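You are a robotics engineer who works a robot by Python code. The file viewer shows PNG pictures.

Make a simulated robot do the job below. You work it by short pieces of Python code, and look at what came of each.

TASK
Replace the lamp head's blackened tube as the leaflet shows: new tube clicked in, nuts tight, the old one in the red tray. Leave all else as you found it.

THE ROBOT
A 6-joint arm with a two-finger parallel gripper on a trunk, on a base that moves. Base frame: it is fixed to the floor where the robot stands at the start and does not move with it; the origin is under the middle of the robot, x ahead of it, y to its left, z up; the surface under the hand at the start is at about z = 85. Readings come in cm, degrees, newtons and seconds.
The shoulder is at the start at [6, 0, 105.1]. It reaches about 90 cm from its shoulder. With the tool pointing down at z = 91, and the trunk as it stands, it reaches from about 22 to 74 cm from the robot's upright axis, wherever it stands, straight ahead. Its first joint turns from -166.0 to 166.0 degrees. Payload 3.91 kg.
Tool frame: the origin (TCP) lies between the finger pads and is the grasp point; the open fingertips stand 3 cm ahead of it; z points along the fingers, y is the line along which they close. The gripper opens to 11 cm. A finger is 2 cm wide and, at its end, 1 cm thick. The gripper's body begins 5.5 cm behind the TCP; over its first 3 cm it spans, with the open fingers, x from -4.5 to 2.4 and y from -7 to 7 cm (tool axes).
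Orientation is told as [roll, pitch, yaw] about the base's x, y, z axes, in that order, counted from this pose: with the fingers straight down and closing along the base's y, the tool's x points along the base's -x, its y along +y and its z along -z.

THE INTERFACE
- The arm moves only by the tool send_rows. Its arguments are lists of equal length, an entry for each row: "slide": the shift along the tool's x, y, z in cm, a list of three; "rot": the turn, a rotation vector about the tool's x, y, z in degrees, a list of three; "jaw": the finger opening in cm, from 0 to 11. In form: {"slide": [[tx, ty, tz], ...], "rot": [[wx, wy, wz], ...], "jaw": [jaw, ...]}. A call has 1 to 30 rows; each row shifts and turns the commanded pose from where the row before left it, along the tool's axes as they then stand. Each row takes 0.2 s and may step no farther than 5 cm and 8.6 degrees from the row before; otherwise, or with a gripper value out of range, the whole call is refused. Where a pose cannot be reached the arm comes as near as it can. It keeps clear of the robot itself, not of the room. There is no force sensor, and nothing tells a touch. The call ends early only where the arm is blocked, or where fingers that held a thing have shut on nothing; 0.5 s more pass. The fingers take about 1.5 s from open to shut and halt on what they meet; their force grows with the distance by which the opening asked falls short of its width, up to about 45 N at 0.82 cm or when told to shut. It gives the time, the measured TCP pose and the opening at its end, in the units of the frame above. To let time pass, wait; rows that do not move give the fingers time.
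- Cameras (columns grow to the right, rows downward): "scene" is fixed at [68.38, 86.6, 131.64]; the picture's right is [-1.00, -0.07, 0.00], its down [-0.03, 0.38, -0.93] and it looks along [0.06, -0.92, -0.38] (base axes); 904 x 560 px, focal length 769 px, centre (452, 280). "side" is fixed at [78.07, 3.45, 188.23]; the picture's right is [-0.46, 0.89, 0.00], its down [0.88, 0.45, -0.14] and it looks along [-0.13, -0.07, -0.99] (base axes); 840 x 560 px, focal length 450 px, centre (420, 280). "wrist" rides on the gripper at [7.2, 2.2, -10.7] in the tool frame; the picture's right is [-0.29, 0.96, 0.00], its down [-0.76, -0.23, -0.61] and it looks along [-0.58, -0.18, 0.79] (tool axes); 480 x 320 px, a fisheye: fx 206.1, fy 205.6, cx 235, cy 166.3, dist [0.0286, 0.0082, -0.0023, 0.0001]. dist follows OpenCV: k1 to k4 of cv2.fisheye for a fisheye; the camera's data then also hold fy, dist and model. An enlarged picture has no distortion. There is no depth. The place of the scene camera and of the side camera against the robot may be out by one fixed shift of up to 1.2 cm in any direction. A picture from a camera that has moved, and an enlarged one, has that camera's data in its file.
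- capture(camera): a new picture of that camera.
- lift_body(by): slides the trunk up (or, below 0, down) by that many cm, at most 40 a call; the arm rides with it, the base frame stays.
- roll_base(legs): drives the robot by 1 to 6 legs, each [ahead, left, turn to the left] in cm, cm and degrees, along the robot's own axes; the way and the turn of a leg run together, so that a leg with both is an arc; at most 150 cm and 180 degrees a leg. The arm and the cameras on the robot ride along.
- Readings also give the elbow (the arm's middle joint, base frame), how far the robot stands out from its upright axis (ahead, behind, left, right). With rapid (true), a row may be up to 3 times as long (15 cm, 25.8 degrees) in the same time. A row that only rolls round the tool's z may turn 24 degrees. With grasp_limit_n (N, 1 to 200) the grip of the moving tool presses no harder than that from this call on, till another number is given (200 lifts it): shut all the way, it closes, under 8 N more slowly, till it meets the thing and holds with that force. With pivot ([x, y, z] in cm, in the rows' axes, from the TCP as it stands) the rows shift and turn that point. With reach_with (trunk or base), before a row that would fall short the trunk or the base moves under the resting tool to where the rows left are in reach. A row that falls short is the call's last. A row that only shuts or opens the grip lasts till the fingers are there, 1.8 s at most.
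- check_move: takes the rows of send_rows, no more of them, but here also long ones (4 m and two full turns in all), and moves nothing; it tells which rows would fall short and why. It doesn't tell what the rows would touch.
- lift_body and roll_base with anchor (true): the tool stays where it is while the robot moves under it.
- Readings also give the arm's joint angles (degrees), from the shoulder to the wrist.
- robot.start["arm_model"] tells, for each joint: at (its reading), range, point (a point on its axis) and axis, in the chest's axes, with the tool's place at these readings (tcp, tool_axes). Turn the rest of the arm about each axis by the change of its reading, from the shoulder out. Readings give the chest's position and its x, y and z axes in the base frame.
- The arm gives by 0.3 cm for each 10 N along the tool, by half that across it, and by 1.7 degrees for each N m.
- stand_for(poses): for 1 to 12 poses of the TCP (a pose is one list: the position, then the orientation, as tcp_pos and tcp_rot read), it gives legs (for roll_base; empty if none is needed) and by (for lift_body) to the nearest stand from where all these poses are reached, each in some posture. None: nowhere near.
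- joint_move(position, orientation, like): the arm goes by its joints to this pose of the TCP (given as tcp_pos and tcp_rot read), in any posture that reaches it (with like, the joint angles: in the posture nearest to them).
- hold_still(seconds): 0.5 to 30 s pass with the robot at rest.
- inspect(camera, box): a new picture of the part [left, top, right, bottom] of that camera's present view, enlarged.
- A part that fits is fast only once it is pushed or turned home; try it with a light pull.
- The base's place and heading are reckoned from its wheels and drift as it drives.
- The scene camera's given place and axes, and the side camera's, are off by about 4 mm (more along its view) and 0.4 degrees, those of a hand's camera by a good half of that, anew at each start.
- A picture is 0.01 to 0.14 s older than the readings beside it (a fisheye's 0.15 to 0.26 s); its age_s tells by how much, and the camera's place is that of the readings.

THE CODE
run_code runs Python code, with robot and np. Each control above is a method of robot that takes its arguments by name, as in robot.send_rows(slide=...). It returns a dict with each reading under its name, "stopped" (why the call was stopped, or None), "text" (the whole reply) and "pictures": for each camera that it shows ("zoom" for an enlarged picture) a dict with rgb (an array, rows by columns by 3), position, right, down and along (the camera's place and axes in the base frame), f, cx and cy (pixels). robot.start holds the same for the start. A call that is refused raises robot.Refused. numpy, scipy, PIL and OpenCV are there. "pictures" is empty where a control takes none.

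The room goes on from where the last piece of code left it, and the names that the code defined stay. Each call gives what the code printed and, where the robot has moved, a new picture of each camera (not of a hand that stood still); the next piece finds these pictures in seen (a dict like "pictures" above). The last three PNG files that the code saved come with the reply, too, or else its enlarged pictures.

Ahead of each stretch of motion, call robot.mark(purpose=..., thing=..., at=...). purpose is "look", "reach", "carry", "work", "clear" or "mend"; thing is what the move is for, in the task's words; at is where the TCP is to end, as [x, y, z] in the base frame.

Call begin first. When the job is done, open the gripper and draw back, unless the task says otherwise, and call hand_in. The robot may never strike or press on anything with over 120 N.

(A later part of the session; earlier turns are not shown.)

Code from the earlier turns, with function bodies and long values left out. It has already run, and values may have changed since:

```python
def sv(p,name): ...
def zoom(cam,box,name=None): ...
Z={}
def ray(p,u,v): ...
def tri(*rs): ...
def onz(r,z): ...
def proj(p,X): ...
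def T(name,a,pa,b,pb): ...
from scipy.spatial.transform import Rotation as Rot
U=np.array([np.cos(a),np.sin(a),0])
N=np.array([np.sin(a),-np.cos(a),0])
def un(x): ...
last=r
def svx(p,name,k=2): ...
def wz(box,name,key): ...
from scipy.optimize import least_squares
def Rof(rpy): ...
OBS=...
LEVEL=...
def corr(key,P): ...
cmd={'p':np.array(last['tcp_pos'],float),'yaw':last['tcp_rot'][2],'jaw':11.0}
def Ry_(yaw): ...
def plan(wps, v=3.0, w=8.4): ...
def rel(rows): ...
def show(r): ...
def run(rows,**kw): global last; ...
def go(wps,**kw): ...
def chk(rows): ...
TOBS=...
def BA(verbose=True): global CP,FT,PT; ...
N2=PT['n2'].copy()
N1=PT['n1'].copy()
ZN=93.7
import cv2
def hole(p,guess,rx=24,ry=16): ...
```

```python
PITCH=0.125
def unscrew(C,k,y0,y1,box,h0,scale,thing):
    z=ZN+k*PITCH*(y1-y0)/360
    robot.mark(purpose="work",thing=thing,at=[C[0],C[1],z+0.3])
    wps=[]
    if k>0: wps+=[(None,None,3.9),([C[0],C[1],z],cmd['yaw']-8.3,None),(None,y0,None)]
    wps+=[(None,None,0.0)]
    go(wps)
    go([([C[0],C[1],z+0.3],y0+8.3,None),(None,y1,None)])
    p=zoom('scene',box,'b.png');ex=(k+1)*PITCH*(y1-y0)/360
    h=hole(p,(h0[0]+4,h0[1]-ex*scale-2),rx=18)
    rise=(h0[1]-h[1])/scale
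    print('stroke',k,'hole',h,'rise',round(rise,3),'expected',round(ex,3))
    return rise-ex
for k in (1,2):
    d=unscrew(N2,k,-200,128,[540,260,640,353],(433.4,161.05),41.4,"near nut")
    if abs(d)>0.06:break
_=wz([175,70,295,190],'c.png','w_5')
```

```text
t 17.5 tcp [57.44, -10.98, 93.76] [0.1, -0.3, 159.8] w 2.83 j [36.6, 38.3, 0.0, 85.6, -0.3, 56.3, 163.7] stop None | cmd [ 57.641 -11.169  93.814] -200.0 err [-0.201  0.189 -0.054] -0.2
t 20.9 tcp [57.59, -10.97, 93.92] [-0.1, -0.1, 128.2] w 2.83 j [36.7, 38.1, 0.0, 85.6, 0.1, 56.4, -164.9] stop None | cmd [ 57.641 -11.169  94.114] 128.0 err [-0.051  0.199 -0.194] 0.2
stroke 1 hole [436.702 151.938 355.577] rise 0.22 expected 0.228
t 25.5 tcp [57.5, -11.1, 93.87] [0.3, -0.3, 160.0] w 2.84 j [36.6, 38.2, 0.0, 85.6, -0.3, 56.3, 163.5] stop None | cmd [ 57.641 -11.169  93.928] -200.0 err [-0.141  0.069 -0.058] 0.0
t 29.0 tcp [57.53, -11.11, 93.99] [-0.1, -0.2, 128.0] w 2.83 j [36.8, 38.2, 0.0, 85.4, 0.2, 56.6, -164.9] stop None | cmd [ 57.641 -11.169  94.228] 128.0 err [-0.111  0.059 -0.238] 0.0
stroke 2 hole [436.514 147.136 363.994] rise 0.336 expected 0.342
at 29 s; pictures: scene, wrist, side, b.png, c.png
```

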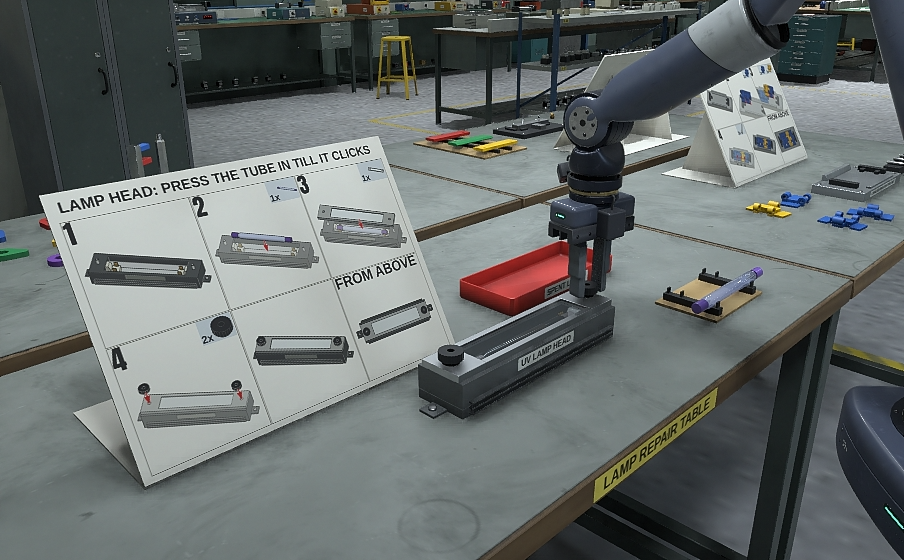

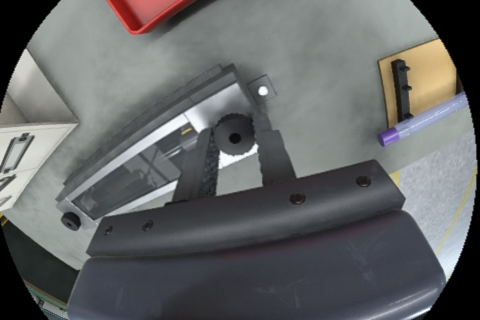

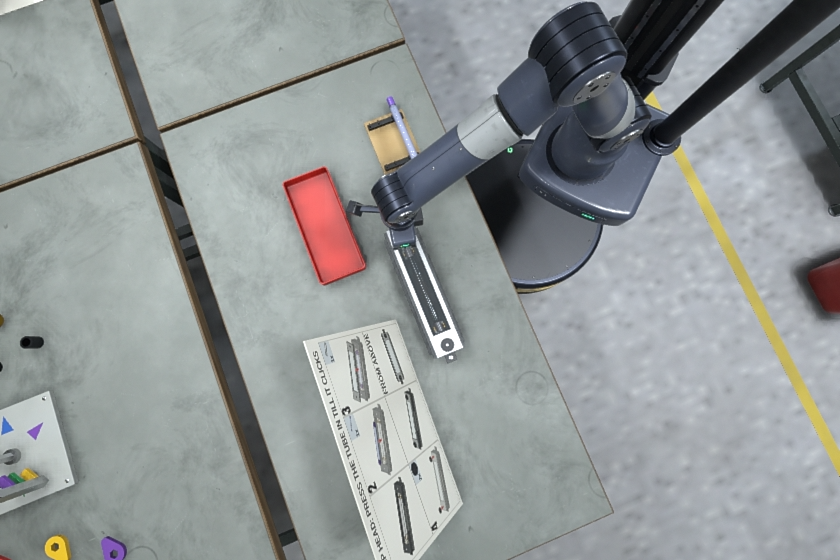

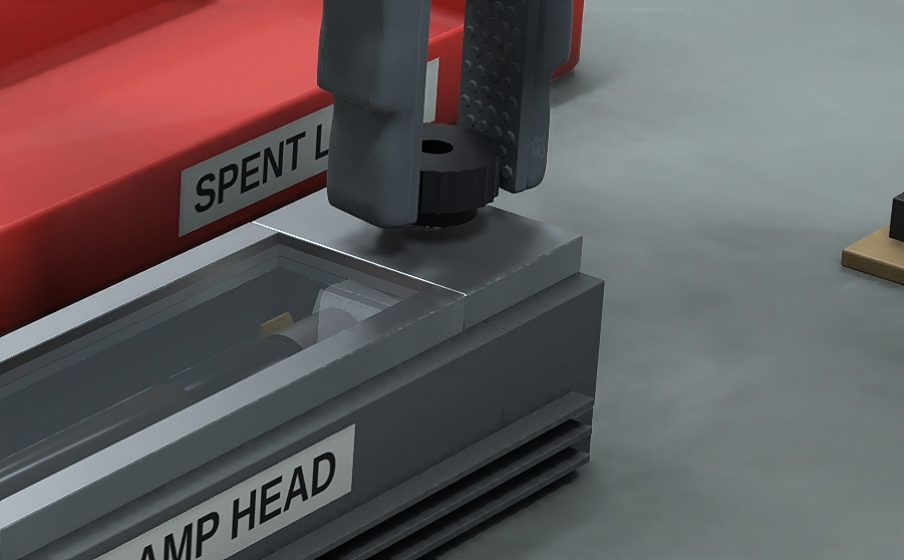

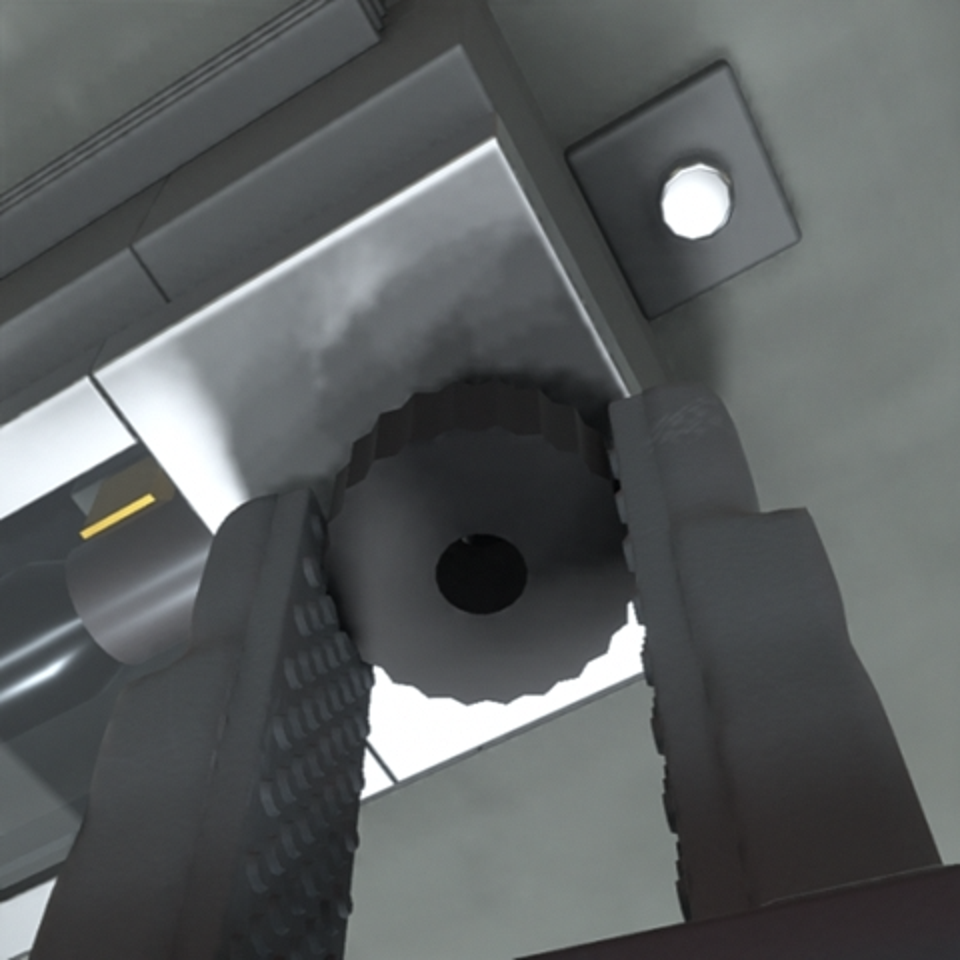

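```python
for k in('w_2','w_3','w_4','w_5'):
    print(k,Z[k]['position'],Z[k]['right'],Z[k]['along'],Z[k]['age_s'],Z[k]['tcp'],Z[k]['rot'],Z[k]['f'],Z[k]['cx'],Z[k]['cy'])
    print('  ',[(n,proj(corr(k,CP),PT[n])) for n in('c4','cs3','cs2','c3','tab3','tab4')])
r=robot.capture(camera='wrist');print(r['text'])
```

```text
w_2 [ 63.74 -15.71 107.17] [-0.6   -0.8    0.001] [-0.488  0.364 -0.793] 0.164 [ 57.65 -11.2   96.53] [  0.1  -0.1 160.1] 1224.0 479.6 806.0
   [('c4', array([632.525, 293.571])), ('cs3', array([279.623, 270.213])), ('cs2', array([291.561, 662.49 ])), ('c3', array([580.519, 678.343])), ('tab3', array([693.962, 461.033])), ('tab4', array([717.334, 330.87 ]))]
w_3 [ 58.61  -3.76 104.3 ] [ 0.991 -0.136  0.002] [-0.081 -0.605 -0.792] 0.19 [ 57.69 -11.16  93.78] [  0.1  -0.2 -80.9] 1495.0 479.6 777.2
   [('c4', array([612.344, 744.507])), ('cs3', array([882.955, 430.508])), ('cs2', array([371.427,  84.838])), ('c3', array([144.857, 492.811])), ('tab3', array([256.002, 512.291])), ('tab4', array([398.858, 590.672]))]
w_4 [ 60.25 -18.17 104.44] [-0.932 -0.362  0.002] [-0.224  0.572 -0.789] 0.183 [ 57.51 -11.06  93.8 ] [  0.   -0.4 128.1] 1495.0 479.6 777.2
   [('c4', array([487.059, 136.292])), ('cs3', array([ 73.668, 370.79 ])), ('cs2', array([378.374, 786.866])), ('c3', array([737.629, 631.284])), ('tab3', array([794.669, 243.365])), ('tab4', array([723.747,  66.595]))]
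w_5 [ 60.13 -17.99 104.56] [-0.933 -0.361 -0.   ] [-0.22   0.569 -0.792] 0.158 [ 57.53 -11.11  93.99] [ -0.1  -0.2 128. ] 1495.0 479.6 777.2
   [('c4', array([486.047, 115.687])), ('cs3', array([ 72.811, 352.853])), ('cs2', array([378.234, 773.634])), ('c3', array([738.024, 616.124])), ('tab3', array([795.408, 230.881])), ('tab4', array([724.09,  52.97]))]
taken
at 29 s; pictures: none, as the robot has not moved
```

```python
import time
time.sleep(0.6)
_=wz([175,70,295,190],'c.png','w_5')
k='w_5'
print(k,Z[k]['position'],Z[k]['right'],Z[k]['along'],Z[k]['age_s'])
print('  ',[(n,proj(corr(k,CP),PT[n])) for n in('c4','cs3','cs2','c3','tab3','tab4')])
```

```text
w_5 [ 60.13 -17.99 104.56] [-0.933 -0.361 -0.   ] [-0.22   0.569 -0.792] 0.158
   [('c4', array([486.047, 115.687])), ('cs3', array([ 72.811, 352.853])), ('cs2', array([378.234, 773.634])), ('c3', array([738.024, 616.124])), ('tab3', array([795.408, 230.881])), ('tab4', array([724.09,  52.97]))]
at 29 s; pictures: c.png
```

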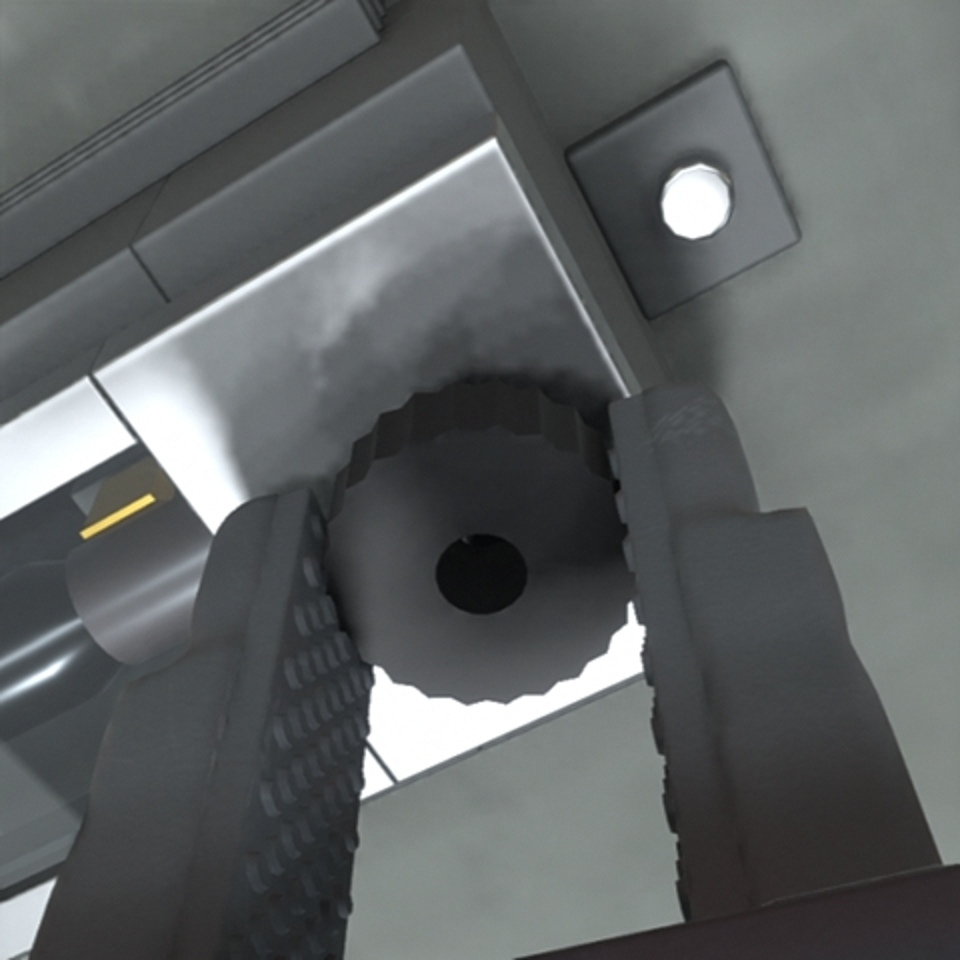

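```python
def settle():
    global last
    last=robot.hold_still(seconds=0.5);show(last)
settle()
_=wz([175,70,295,190],'c.png','w_5')
k='w_5'
print(k,Z[k]['position'],Z[k]['right'],Z[k]['along'],Z[k]['age_s'])
print('  ',[(n,proj(corr(k,CP),PT[n])) for n in('c4','cs3','cs2','c3','tab3','tab4')])
```

```text
t 29.5 tcp [57.53, -11.11, 93.99] [-0.1, -0.3, 128.0] w 2.83 j [36.8, 38.1, 0.0, 85.4, 0.2, 56.6, -164.9] stop None | cmd [ 57.641 -11.169  94.228] 128.0 err [-0.111  0.059 -0.238] 0.0
w_5 [ 60.14 -17.99 104.56] [-0.932 -0.361  0.   ] [-0.221  0.569 -0.792] 0.167
   [('c4', array([486.536, 115.918])), ('cs3', array([ 73.171, 352.797])), ('cs2', array([378.214, 773.604])), ('c3', array([738.014, 616.284])), ('tab3', array([795.432, 231.141])), ('tab4', array([724.269,  53.253]))]
at 29 s; pictures: scene, wrist, side, c.png
```

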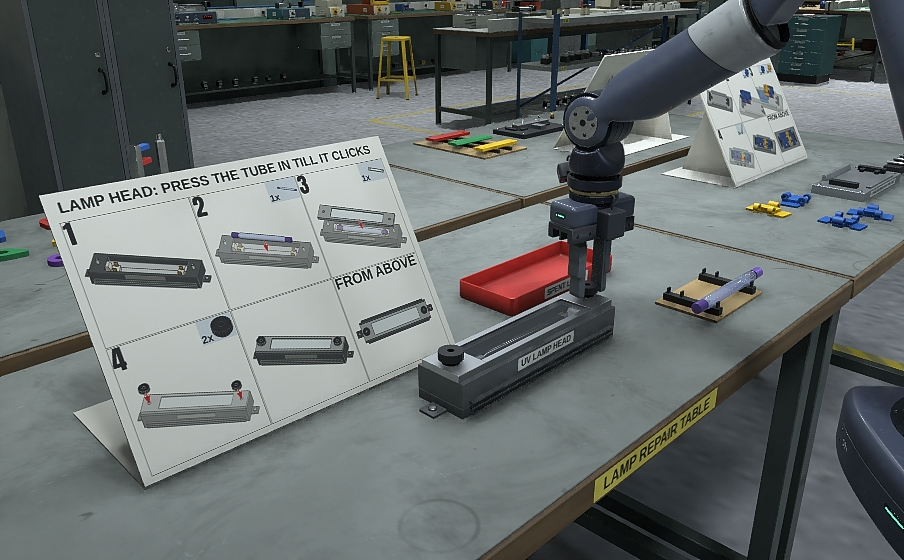

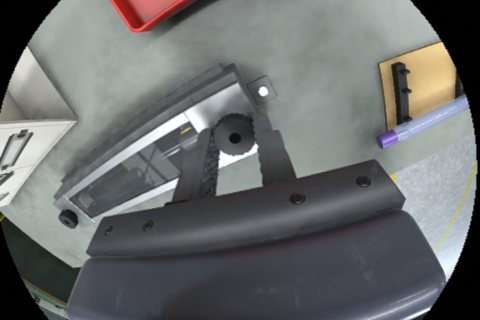

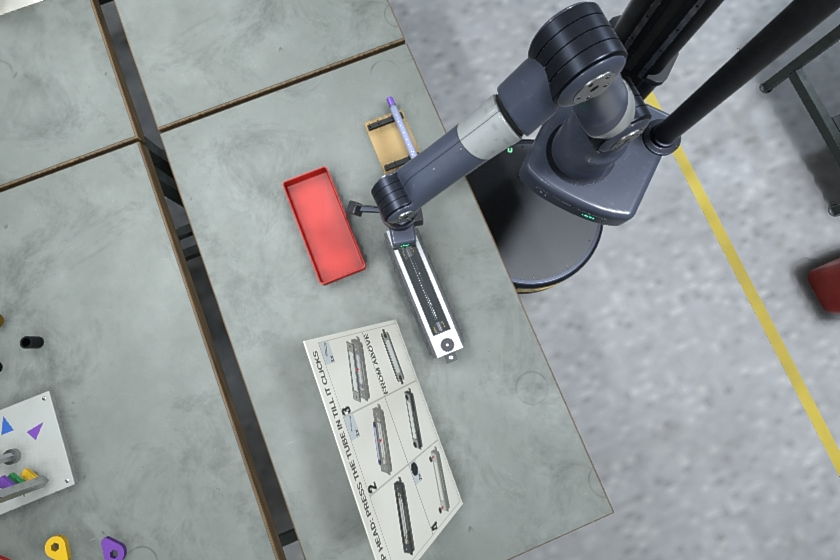

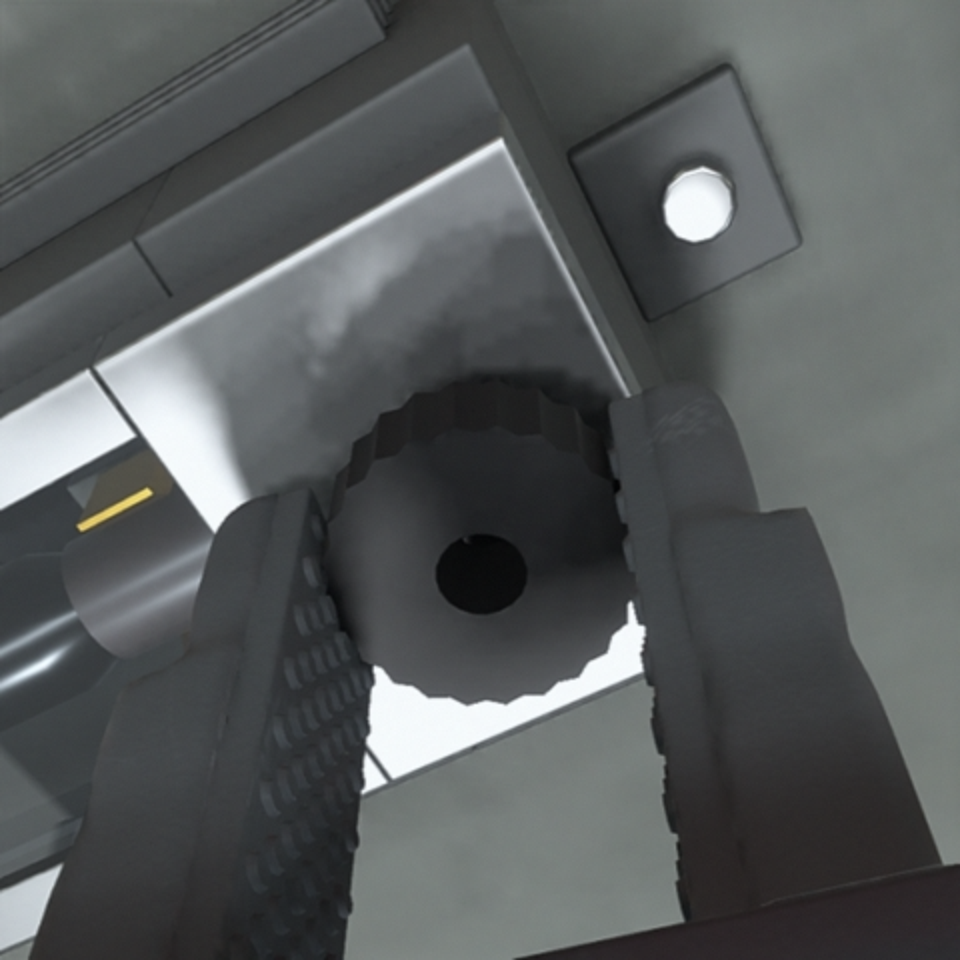

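```python
for n,(u,v) in {'c4':(502,138),'cs3':(92,368),'cs2':(390,780),'tab4':(730,69),'tab3':(802,244)}.items(): OBS[n].append(('w_5',u,v))
for k in range(3,8):
    d=unscrew(N2,k,-200,128,[540,260,640,353],(433.4,161.05),41.4,"near nut")
    if abs(d)>0.05:break
_=wz([175,70,295,190],'c.png','w_6')
```

```text
t 33.8 tcp [57.39, -11.1, 94.12] [-0.2, 0.1, 159.9] w 2.84 j [36.9, 38.1, 0.0, 85.4, 0.3, 56.6, 163.0] stop None | cmd [ 57.641 -11.169  94.042] -200.0 err [-0.251  0.069  0.078] -0.1
t 37.3 tcp [57.62, -11.05, 94.22] [-0.2, -0.2, 128.5] w 2.84 j [36.7, 38.0, 0.0, 85.3, 0.1, 56.8, -165.2] stop None | cmd [ 57.641 -11.169  94.342] 128.0 err [-0.021  0.119 -0.122] 0.5
stroke 3 hole [436.154 142.41  376.536] rise 0.45 expected 0.456
t 41.6 tcp [57.45, -11.28, 94.1] [-0.3, 0.1, 159.9] w 2.84 j [36.9, 38.0, 0.0, 85.4, 0.4, 56.7, 162.8] stop None | cmd [ 57.641 -11.169  94.156] -200.0 err [-0.191 -0.111 -0.056] -0.1
t 45.1 tcp [57.52, -11.02, 94.52] [0.1, -0.2, 128.3] w 2.84 j [36.6, 37.7, 0.0, 85.1, -0.1, 57.3, -165.0] stop None | cmd [ 57.641 -11.169  94.456] 128.0 err [-0.121  0.149  0.064] 0.3
stroke 4 hole [436.832 129.39  370.957] rise 0.765 expected 0.569
at 45 s; pictures: scene, wrist, side, b.png, c.png
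```

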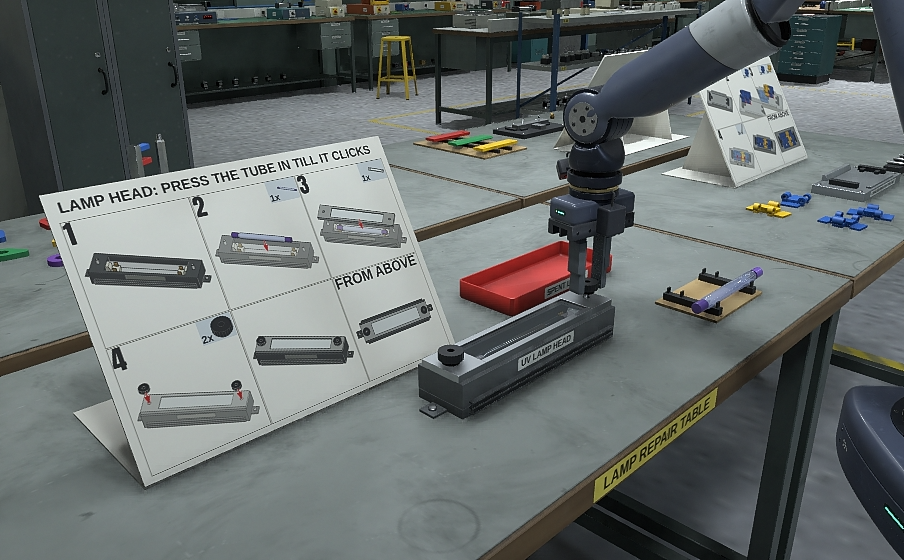

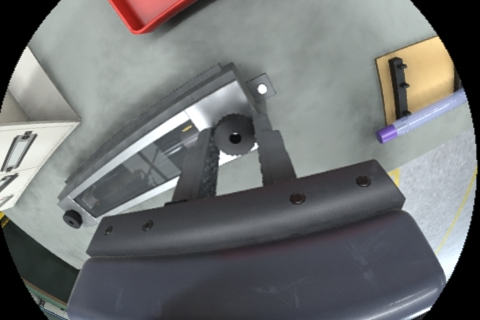

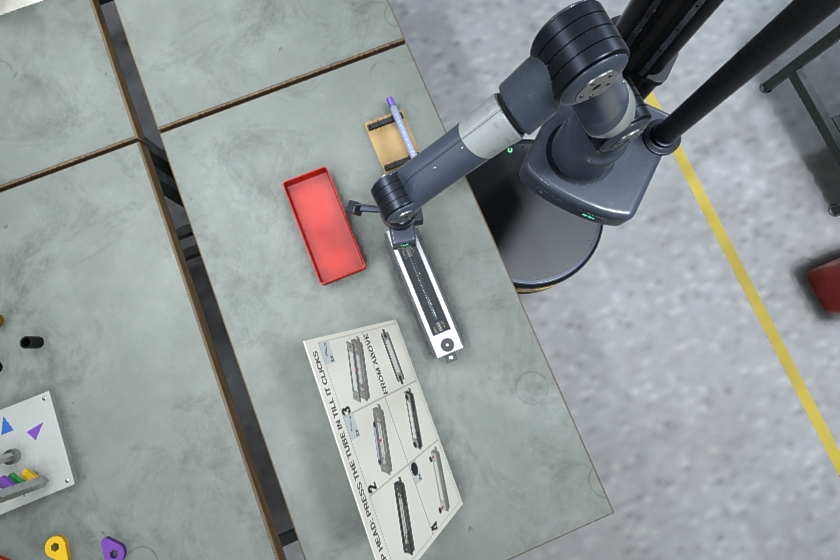

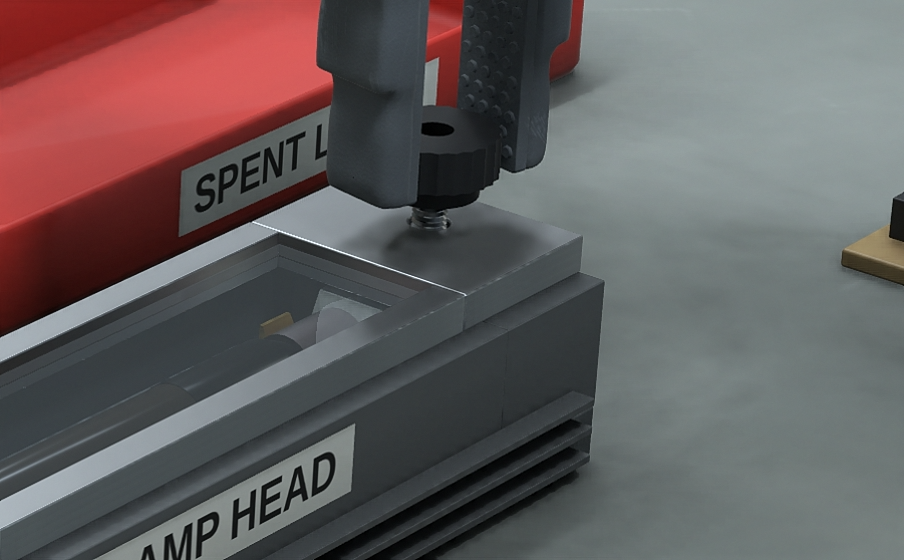

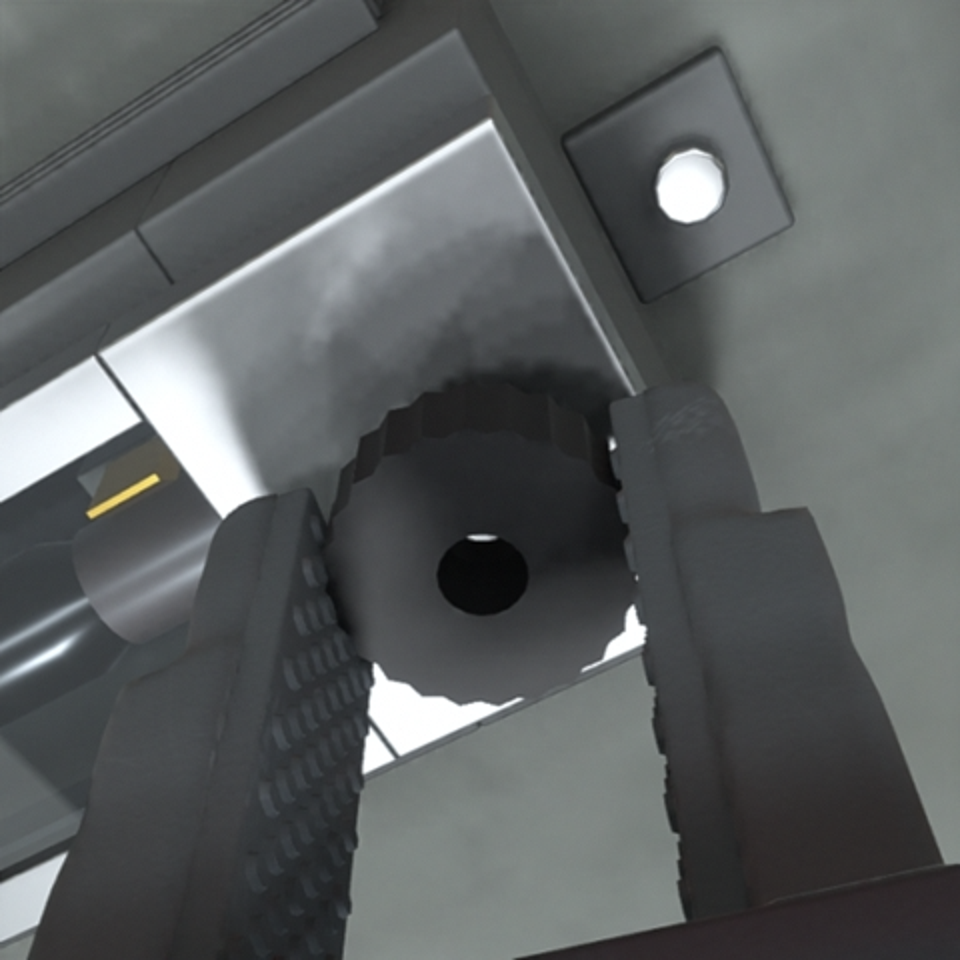

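```python
def XY(u,n,z): return U*u+N*n+np.array([0,0,z])
def zat(key,uv,xy):
    o,d=ray(corr(key,CP),*uv);t=((np.array(xy[:2])-o[:2])@d[:2])/(d[:2]@d[:2]);return (o+t*d)
print(zat('s_n1',(469,539),PT['bc1']),zat('s_n1',(294,535),PT['tab1']),zat('s_tube',(463,471),PT['b1']),zat('w_1',(279,168),PT['bc3']))
def path(pts,yaw=None,jaw=None,v=3.5,rad=3.0,ys=(0,1),v0=1.2,v1=0.8,jfrom=0):
    # flowing path through pts (corners rounded), yaw spread over the part ys of the rows
    P=[cmd['p']]+[np.array(p,float) for p in pts];D=[P[0]]
    for i in range(1,len(P)-1):
        a_,b_=P[i-1]-P[i],P[i+1]-P[i];la,lb=np.linalg.norm(a_),np.linalg.norm(b_)
        A=P[i]+a_/la*min(rad,la*.5);B=P[i]+b_/lb*min(rad,lb*.5)
        D+=[(1-t)**2*A+2*t*(1-t)*P[i]+t*t*B for t in np.linspace(0,1,12)]
    D=np.array(D+[P[-1]]);s=np.r_[0,np.cumsum(np.linalg.norm(np.diff(D,axis=0),axis=1))];L=s[-1]
    ss=np.linspace(0,L,400);vv=np.minimum(v,np.minimum(np.sqrt(v0**2+1.6*ss),np.sqrt(v1**2*0.25+1.2*(L-ss))))
    tt=np.r_[0,np.cumsum(np.diff(ss)/(0.5*(vv[1:]+vv[:-1])))]
    y0=cmd['yaw'];y1=y0 if yaw is None else yaw
    n=int(np.ceil(max(tt[-1],abs(y1-y0)/8.4/(ys[1]-ys[0]))));rows=[]
    for i in range(1,n+1):
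        si=np.interp(tt[-1]*i/n,tt,ss);p=np.array([np.interp(si,s,D[:,k]) for k in range(3)])
        f=np.clip((i/n-ys[0])/(ys[1]-ys[0]),0,1)
        rows.append((p,y0+(y1-y0)*f,cmd['jaw'] if (jaw is None or i/n<jfrom) else jaw))
    return rows
```

```text
[73.127 12.425 85.407] [76.362 12.526 85.425] [ 38.657 -15.016  85.435] [ 53.808 -10.182  85.491]
at 45 s; pictures: none, as the robot has not moved
```

```python
ZT=88.52
P2=XY(22,45.5,ZT)
robot.mark(purpose="carry",thing="near nut",at=list(P2))
c=cmd['p']
rows=path([[c[0]-0.05,c[1]+0.05,97.3],[P2[0],P2[1],97.3],P2],yaw=50,rad=2.0,v0=0.6)
print(len(rows))
run(rows)
Z['s_p2']=zoom('scene',[600,285,700,378],'a.png')
```

```text
10
t 47.4 tcp [48.72, -12.81, 88.63] [0.2, -0.1, 50.0] w 2.84 j [46.3, 38.1, 0.0, 98.4, 0.1, 43.6, -96.4] stop None | cmd [ 48.853 -12.949  88.52 ] 50.0 err [-0.133  0.139  0.11 ] 0.0
at 47 s; pictures: scene, wrist, side, a.png
```

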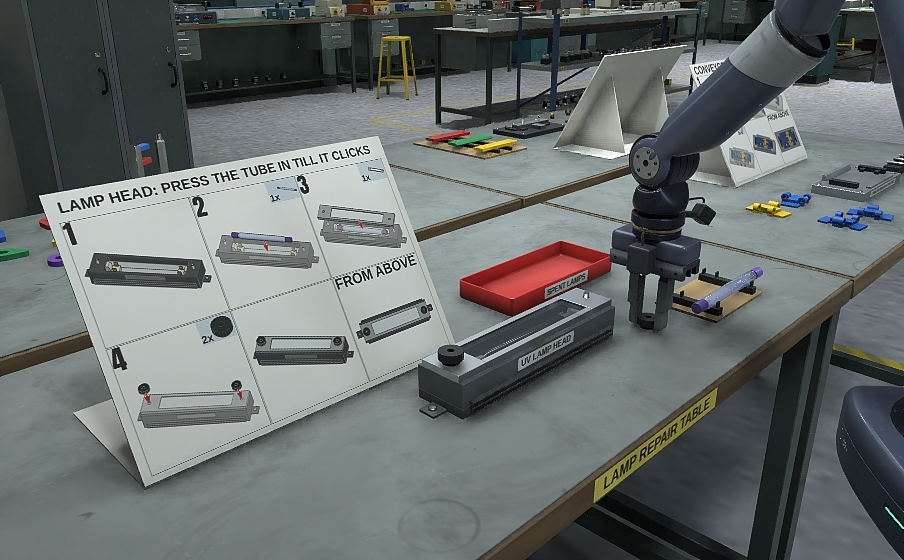

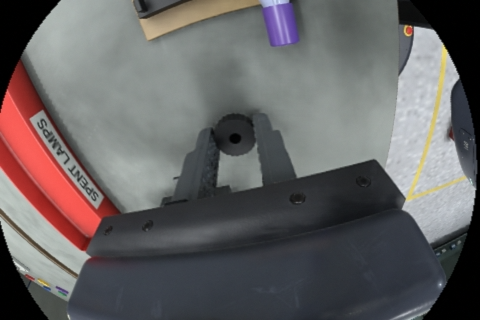

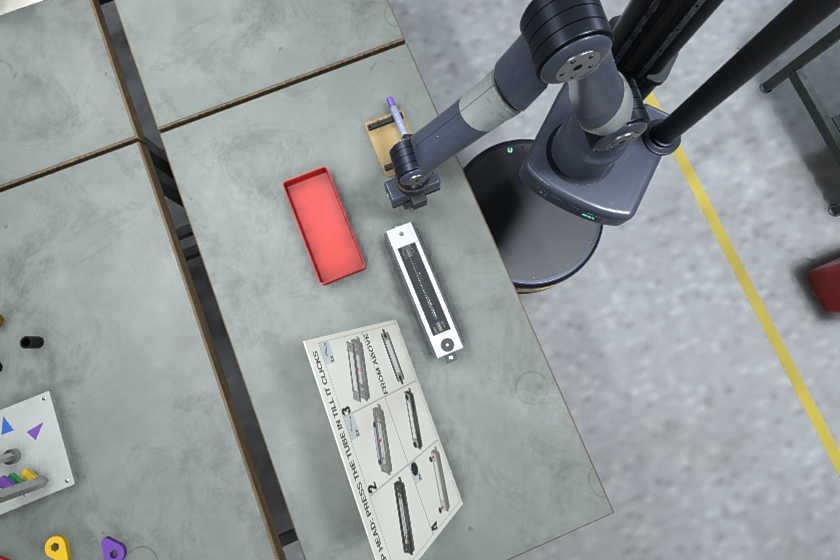

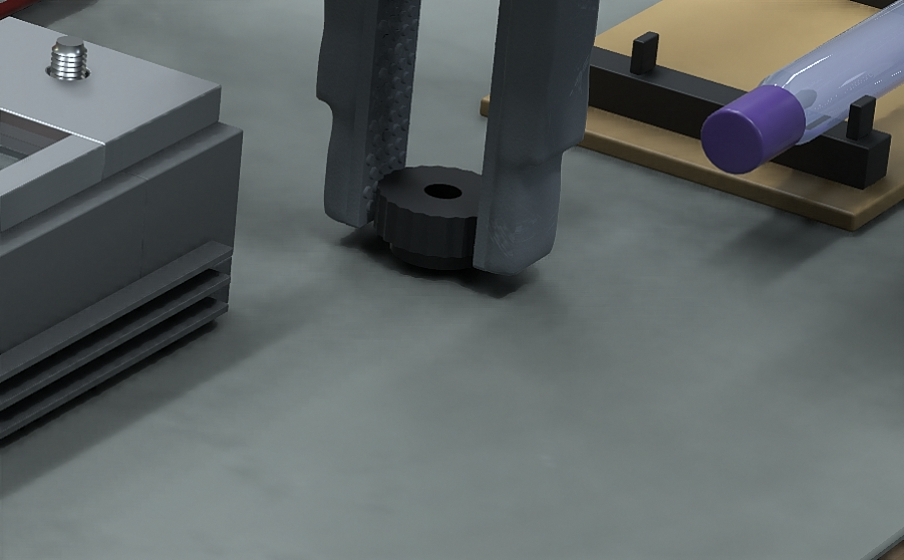

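```python
robot.mark(purpose="clear",thing="near nut",at=list(P2))
go([(None,None,4.4)])
Z['s_p2b']=dict(zoom('scene',[600,285,700,378]),tcp=np.array(last['tcp_pos']),rot=np.array(last['tcp_rot']))
print(hole(Z['s_p2'],(443,191)),hole(Z['s_p2b'],(443,191)))
_=wz([130,0,310,180],'a.png','w_7')
Z['t_st2']=zoom('side',[360,205,460,298],'b.png')
robot.mark(purpose="reach",thing="far nut",at=[N1[0],N1[1],ZN])
rows=path([[P2[0],P2[1],97.5],[N1[0]-2,N1[1]-2,97.5],[N1[0],N1[1],96.0]],yaw=-172,rad=3.0,v0=1.5)
print(len(rows));chk(rows)
run(rows);settle()
_=wz([165,50,305,190],'c.png','w_8')
```

```text
t 48.0 tcp [48.76, -12.84, 88.6] [0.2, -0.1, 50.1] w 4.37 j [46.2, 38.2, 0.0, 98.3, 0.1, 43.6, -96.4] stop None | cmd [ 48.853 -12.949  88.52 ] 50.0 err [-0.093  0.109  0.08 ] 0.1
[443.02  191.488 431.138] [441.755 200.265 436.302]
27
every row is in reach
t 53.8 tcp [74.62, 8.96, 95.78] [-0.1, -0.1, -171.9] w 4.37 j [8.1, 47.6, 0.0, 64.4, 0.0, 68.1, 163.7] stop None | cmd [74.696  8.795 96.   ] -172.0 err [-0.076  0.165 -0.22 ] 0.1
t 54.3 tcp [74.6, 8.95, 95.77] [0.0, -0.2, -171.8] w 4.37 j [8.1, 47.6, 0.0, 64.5, 0.0, 68.1, 163.5] stop None | cmd [74.696  8.795 96.   ] -172.0 err [-0.096  0.155 -0.23 ] 0.2
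at 54 s; pictures: scene, wrist, side, a.png, b.png, c.png
```

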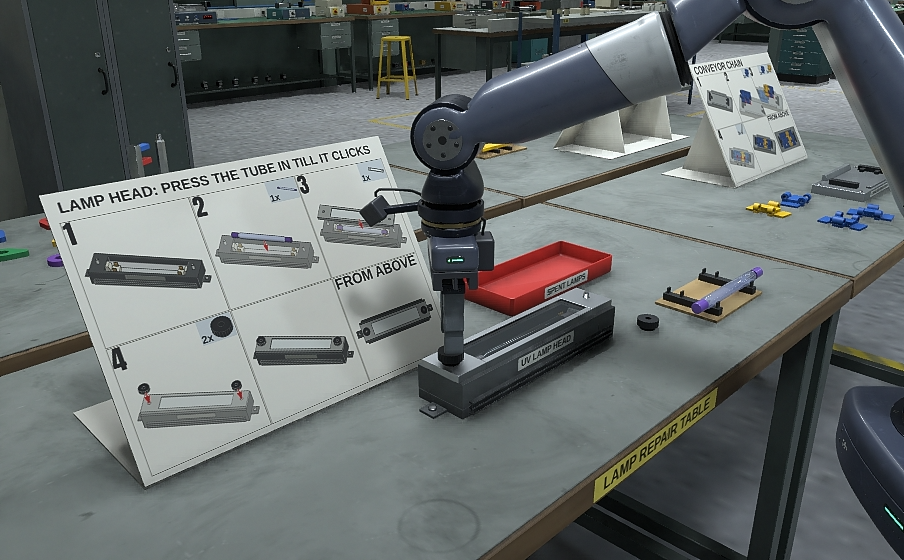

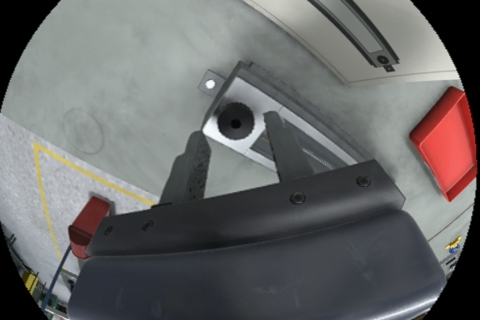

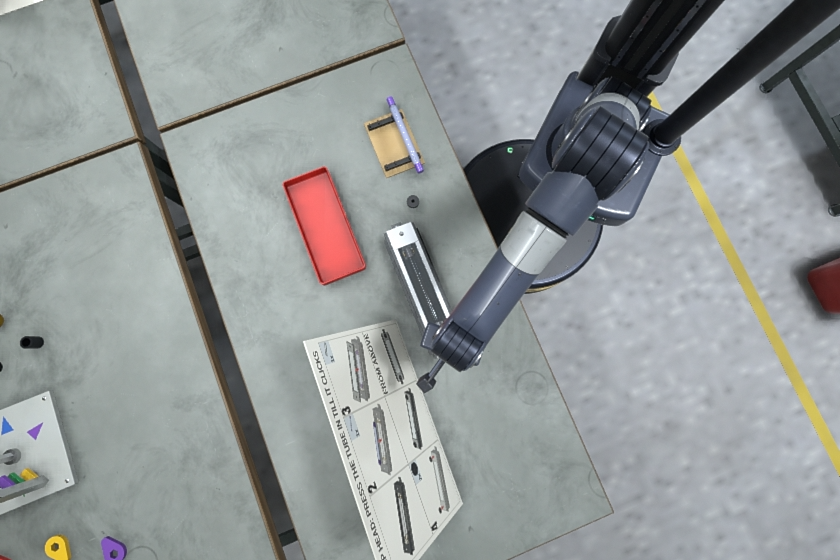

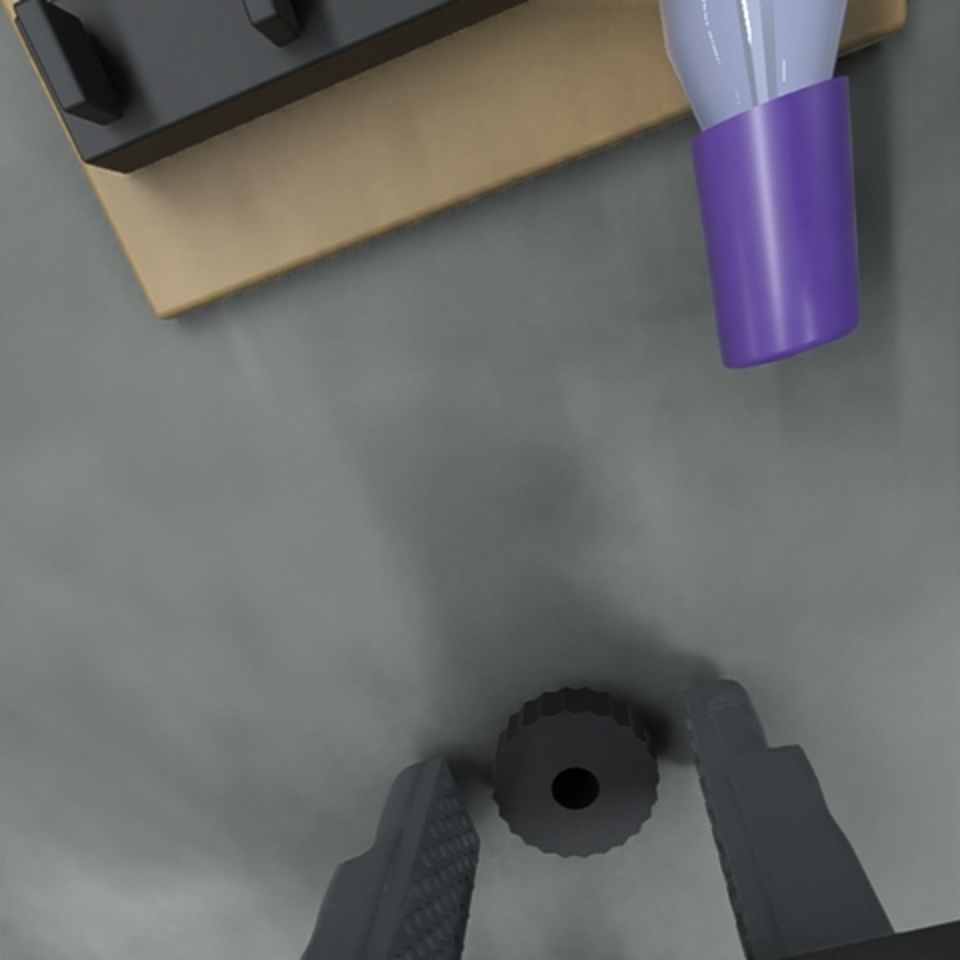

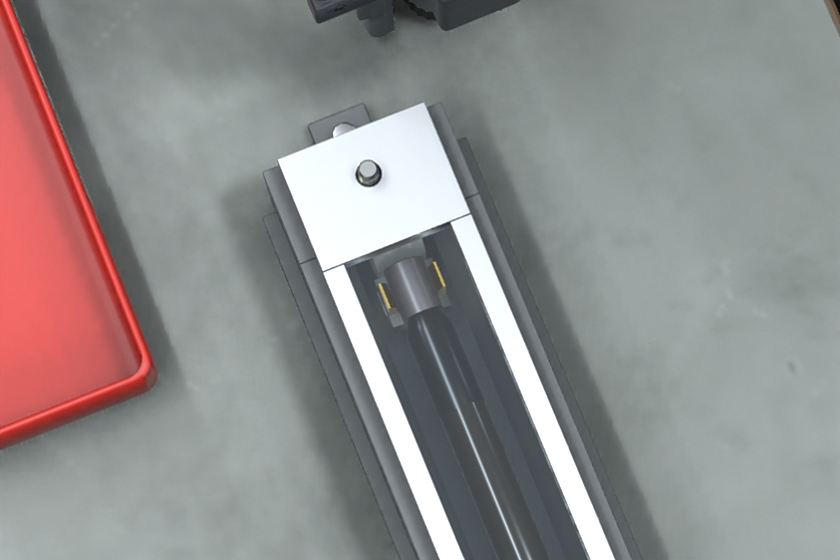

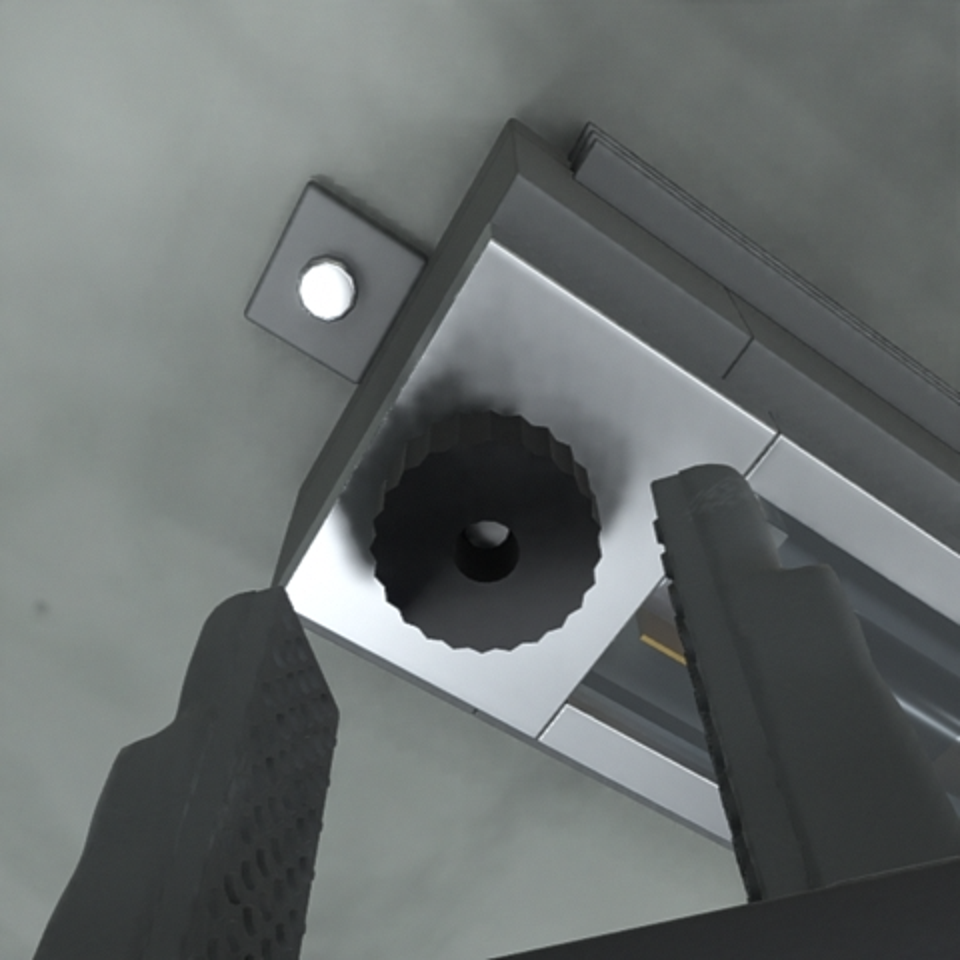

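```python
for n,(u,v) in {'n1':(487,551.5),'c2':(491,239),'cs1':(538,740),'bc2':(519,174),'tab2':(310,186),'tab1':(245,316)}.items():
    print(n,proj(corr('w_8',CP),PT[n]),(u,v));OBS[n].append(('w_8',u,v))
OBS['b2'].append(('w_7',160,314));OBS['b1'].append(('w_7',907,20))
OBS['p2']=[('w_7',575.5,788.5),('s_p2b',441.8,200.3)]
Z['t_p2']=zoom('side',[365,155,465,248],'a.png')
h=hole(Z['t_p2'],proj(corr('t_p2',CP),P2-[0,0,1.7]),22,22);print(h)
def BA(verbose=True):
    global CP,PT,FT,VW
    names=list(OBS)
    views=sorted({tuple(Z[k]['tcp']) for n in names for k,_,_ in OBS[n] if k[0]=='w'}|{tuple(Z[k]['tcp']) for k,_,_,_ in TOBS})
    nv=len(views)
    X0=np.concatenate([tri(*[ray(corr(k,CP),u,v) for k,u,v in OBS[n]])[0] for n in names])
    def res(x,lab=None):
        P=x[:21];F=x[21:24];V=x[24:24+6*nv].reshape(-1,6);X=dict(zip(names,x[24+6*nv:].reshape(-1,3)));r=[];C={}
        def vv(k):
            w=V[views.index(tuple(Z[k]['tcp']))];return w[:3],Rot.from_rotvec(np.radians(w[3:])).as_matrix()
        def one(k,Xw,u,v,s,l):
            if k not in C:
                p=corr(k,P)
                if k[0]=='w':
                    dt,dR=vv(k);p['position']=Z[k]['tcp']+dt+dR@(p['position']-Z[k]['tcp'])
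                    for q in('right','down','along'):p[q]=dR@p[q]
                C[k]=p
            o,d=ray(C[k],u,v);e=Xw-o;e=e-d*(e@d);r.extend(e/s)
            if lab is not None:lab.append((l,k,np.linalg.norm(e)))
        for n in names:
            for k,u,v in OBS[n]: one(k,X[n],u,v,0.03,n)
        for k,t,u,v in TOBS:
            tt=np.array(t)+np.sign(t)*F;dt,dR=vv(k)
            Xw=Z[k]['tcp']+dt+dR@Rof(Z[k]['rot'])@tt+(P[18:21] if Z[k].get('old') else 0)
            one(k,Xw,u,v,0.05 if k[0]=='w' else 0.08,str(t))
        for L in LEVEL:
            z=np.array([X[n][2] for n in L]);r.extend((z-z.mean())/0.02)
        r.extend(P/np.array([.8]*3+[.4]*3+[.8]*3+[.4]*3+[.3]*3+[.25]*3+[.3,.3,.03]));r.extend(F/np.array([.1,.1,.2]))
        r.extend((V/np.array([.07]*3+[.12]*3)).ravel())
        return np.array(r)
    s=least_squares(res,np.concatenate([CP,FT,np.zeros(6*nv),X0]),loss='soft_l1',f_scale=2,max_nfev=25)
    CP=s.x[:21];FT=s.x[21:24];PT=dict(zip(names,s.x[24+6*nv:].reshape(-1,3)));VW=dict(zip(views,s.x[24:24+6*nv].reshape(-1,6)))
    lab=[];res(s.x,lab)
    print(CP.reshape(-1,3),FT);print([(a,b,round(float(c),2)) for a,b,c in lab if c>0.07])
    for k,v in VW.items():print(np.array(k),v)
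    if verbose:
        for n in names:print(n,PT[n],un(PT[n]))
BA()
```

```text
n1 [489.039 555.734] (487, 551.5)
c2 [495.011 241.07 ] (491, 239)
cs1 [538.001 742.238] (538, 740)
bc2 [519.311 177.396] (519, 174)
tab2 [311.327 185.614] (310, 186)
tab1 [246.775 316.208] (245, 316)
[408.103 277.217 346.829]
[[ 0.985 -0.457 -0.134]
 [-0.363 -0.129 -0.04 ]
 [ 0.057 -0.017 -0.57 ]
 [ 0.172  0.419  0.03 ]
 [-0.451 -0.13   0.139]
 [ 0.083  0.035 -0.086]
 [ 0.061 -0.161 -0.   ]] [-0.035  0.074 -0.111]
[('(-1, 5.5, 3)', 't_g1', 0.08), ('(-1, -5.5, 3)', 't_g1', 0.09), ('(1, 5.5, 3)', 'w_1', 0.15), ('(1, -5.5, 3)', 'w_1c', 0.1), ('(-1, -5.5, 3)', 'w_1c', 0.1), ('(1, 2.51, 3)', 'w_2', 0.07), ('(0, -3.4, 3)', 's_g2', 0.08), ('(-1, 2.51, 3)', 's_g2', 0.09)]
[ 33.97 -29.57 109.19] [ 0.003 -0.008 -0.003 -0.04   0.008  0.078]
[ 48.38 -12.79 109.28] [-0.063  0.017 -0.036  0.055 -0.033 -0.047]
[ 48.76 -12.84  88.6 ] [-0.033 -0.069  0.056 -0.029  0.019  0.013]
[ 57.53 -11.11  93.99] [ 0.152 -0.058  0.028 -0.006  0.001 -0.009]
[ 57.65 -11.2   96.53] [-0.019  0.069 -0.046  0.039 -0.004 -0.033]
[74.6   8.95 95.77] [-0.005  0.053  0.007  0.011 -0.033 -0.038]
n1 [74.714  8.863 91.979] [55.396 50.912 91.979]
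n2 [ 57.613 -11.116  91.97 ] [29.098 50.953 91.97 ]
c1 [73.651 12.1   90.465] [57.159 47.997 90.465]
c2 [78.052  8.317 90.456] [57.156 53.8   90.456]
c3 [ 54.263 -10.574  90.461] [27.327 48.058 90.461]
c4 [ 58.66  -14.335  90.466] [27.337 53.844 90.466]
cs1 [70.702  8.645 90.463] [52.617 48.01  90.463]
cs2 [57.203 -7.126 90.461] [31.858 48.042 90.461]
cs3 [ 61.594 -10.892  90.462] [31.861 53.827 90.462]
bc1 [73.179 12.503 89.564] [57.158 47.376 89.564]
bc2 [78.536  7.919 89.563] [57.17  54.426 89.563]
bc3 [ 53.774 -10.153  89.568] [27.327 47.413 89.568]
tab1 [76.394 12.609 85.571] [59.332 49.746 85.571]
tab2 [78.129 11.117 85.562] [59.331 52.035 85.562]
tab3 [ 54.167 -13.359  85.565] [25.151 49.799 85.565]
tab4 [ 55.915 -14.85   85.557] [25.158 52.097 85.557]
b1 [ 38.653 -14.958  85.614] [13.831 39.07  85.614]
b2 [ 46.115 -21.386  85.626] [13.815 48.919 85.626]
b3 [ 28.987 -26.245  85.64 ] [-1.029 39.089 85.64 ]
b4 [ 36.491 -32.67   85.624] [-1.015 48.969 85.624]
p2 [ 48.634 -12.967  86.684] [21.844 45.346 86.684]
at 54 s; pictures: a.png
```

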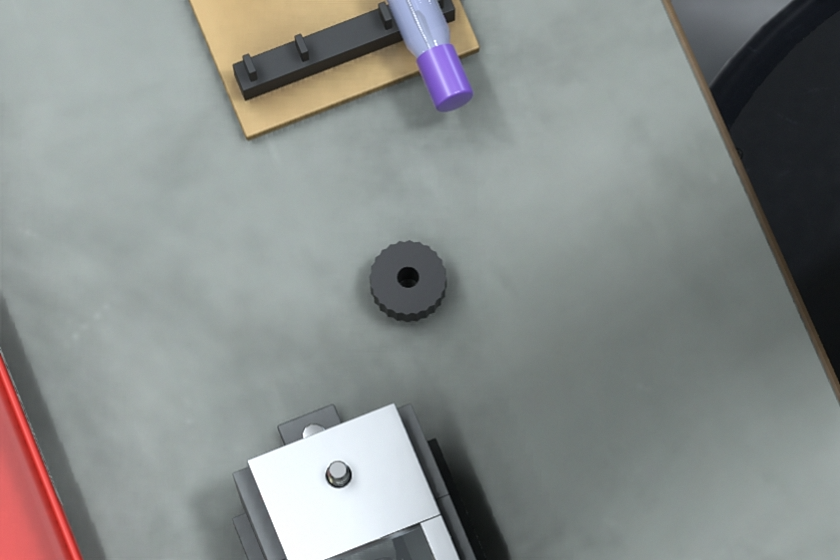

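```python
OBS['p2'].append(('t_p2',408.1,277.2))
C1=np.array([74.80,8.74]);ZN1=93.82
robot.mark(purpose="reach",thing="far nut",at=[74.71,8.86,93.7])
go([([C1[0],C1[1],ZN1],None,3.9,1.2)])
def unscrew2(C,z0,k,y0,y1,thing):
    z=z0+k*PITCH*(y1-y0)/360
    robot.mark(purpose="work",thing=thing,at=[C[0],C[1],z+0.3])
    wps=[]
    if k>0: wps+=[(None,None,3.9),([C[0],C[1],z],cmd['yaw']-8.3,None),(None,y0,None)]
    wps+=[(None,None,0.0)]
    go(wps)
    go([([C[0],C[1],z+0.3],y0+8.3,None),(None,y1,None)])
unscrew2(C1,ZN1,0,-172,156,"far nut")
zoom('scene',[410,330,510,423],'a.png')
_=wz([175,70,295,190],'c.png','w_9')
```

```text
t 55.2 tcp [74.62, 9.01, 93.77] [-0.1, -0.3, -171.8] w 3.85 j [8.1, 49.3, 0.0, 65.5, 0.0, 65.5, 163.5] stop None | cmd [74.8   8.74 93.82] -172.0 err [-0.18  0.27 -0.05] 0.2
t 55.7 tcp [74.6, 8.97, 93.77] [0.1, 0.3, -171.7] w 2.79 j [8.1, 49.1, 0.0, 66.0, 0.0, 64.7, 163.5] stop None | cmd [74.8   8.74 93.82] -172.0 err [-0.2   0.23 -0.05] 0.3
t 59.2 tcp [74.56, 9.1, 93.9] [0.0, -0.2, 156.3] w 2.78 j [8.1, 49.2, 0.0, 65.4, 0.1, 65.6, -164.5] stop None | cmd [74.8   8.74 94.12] 156.0 err [-0.24  0.36 -0.22] 0.3
at 59 s; pictures: scene, wrist, side, a.png, c.png
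```

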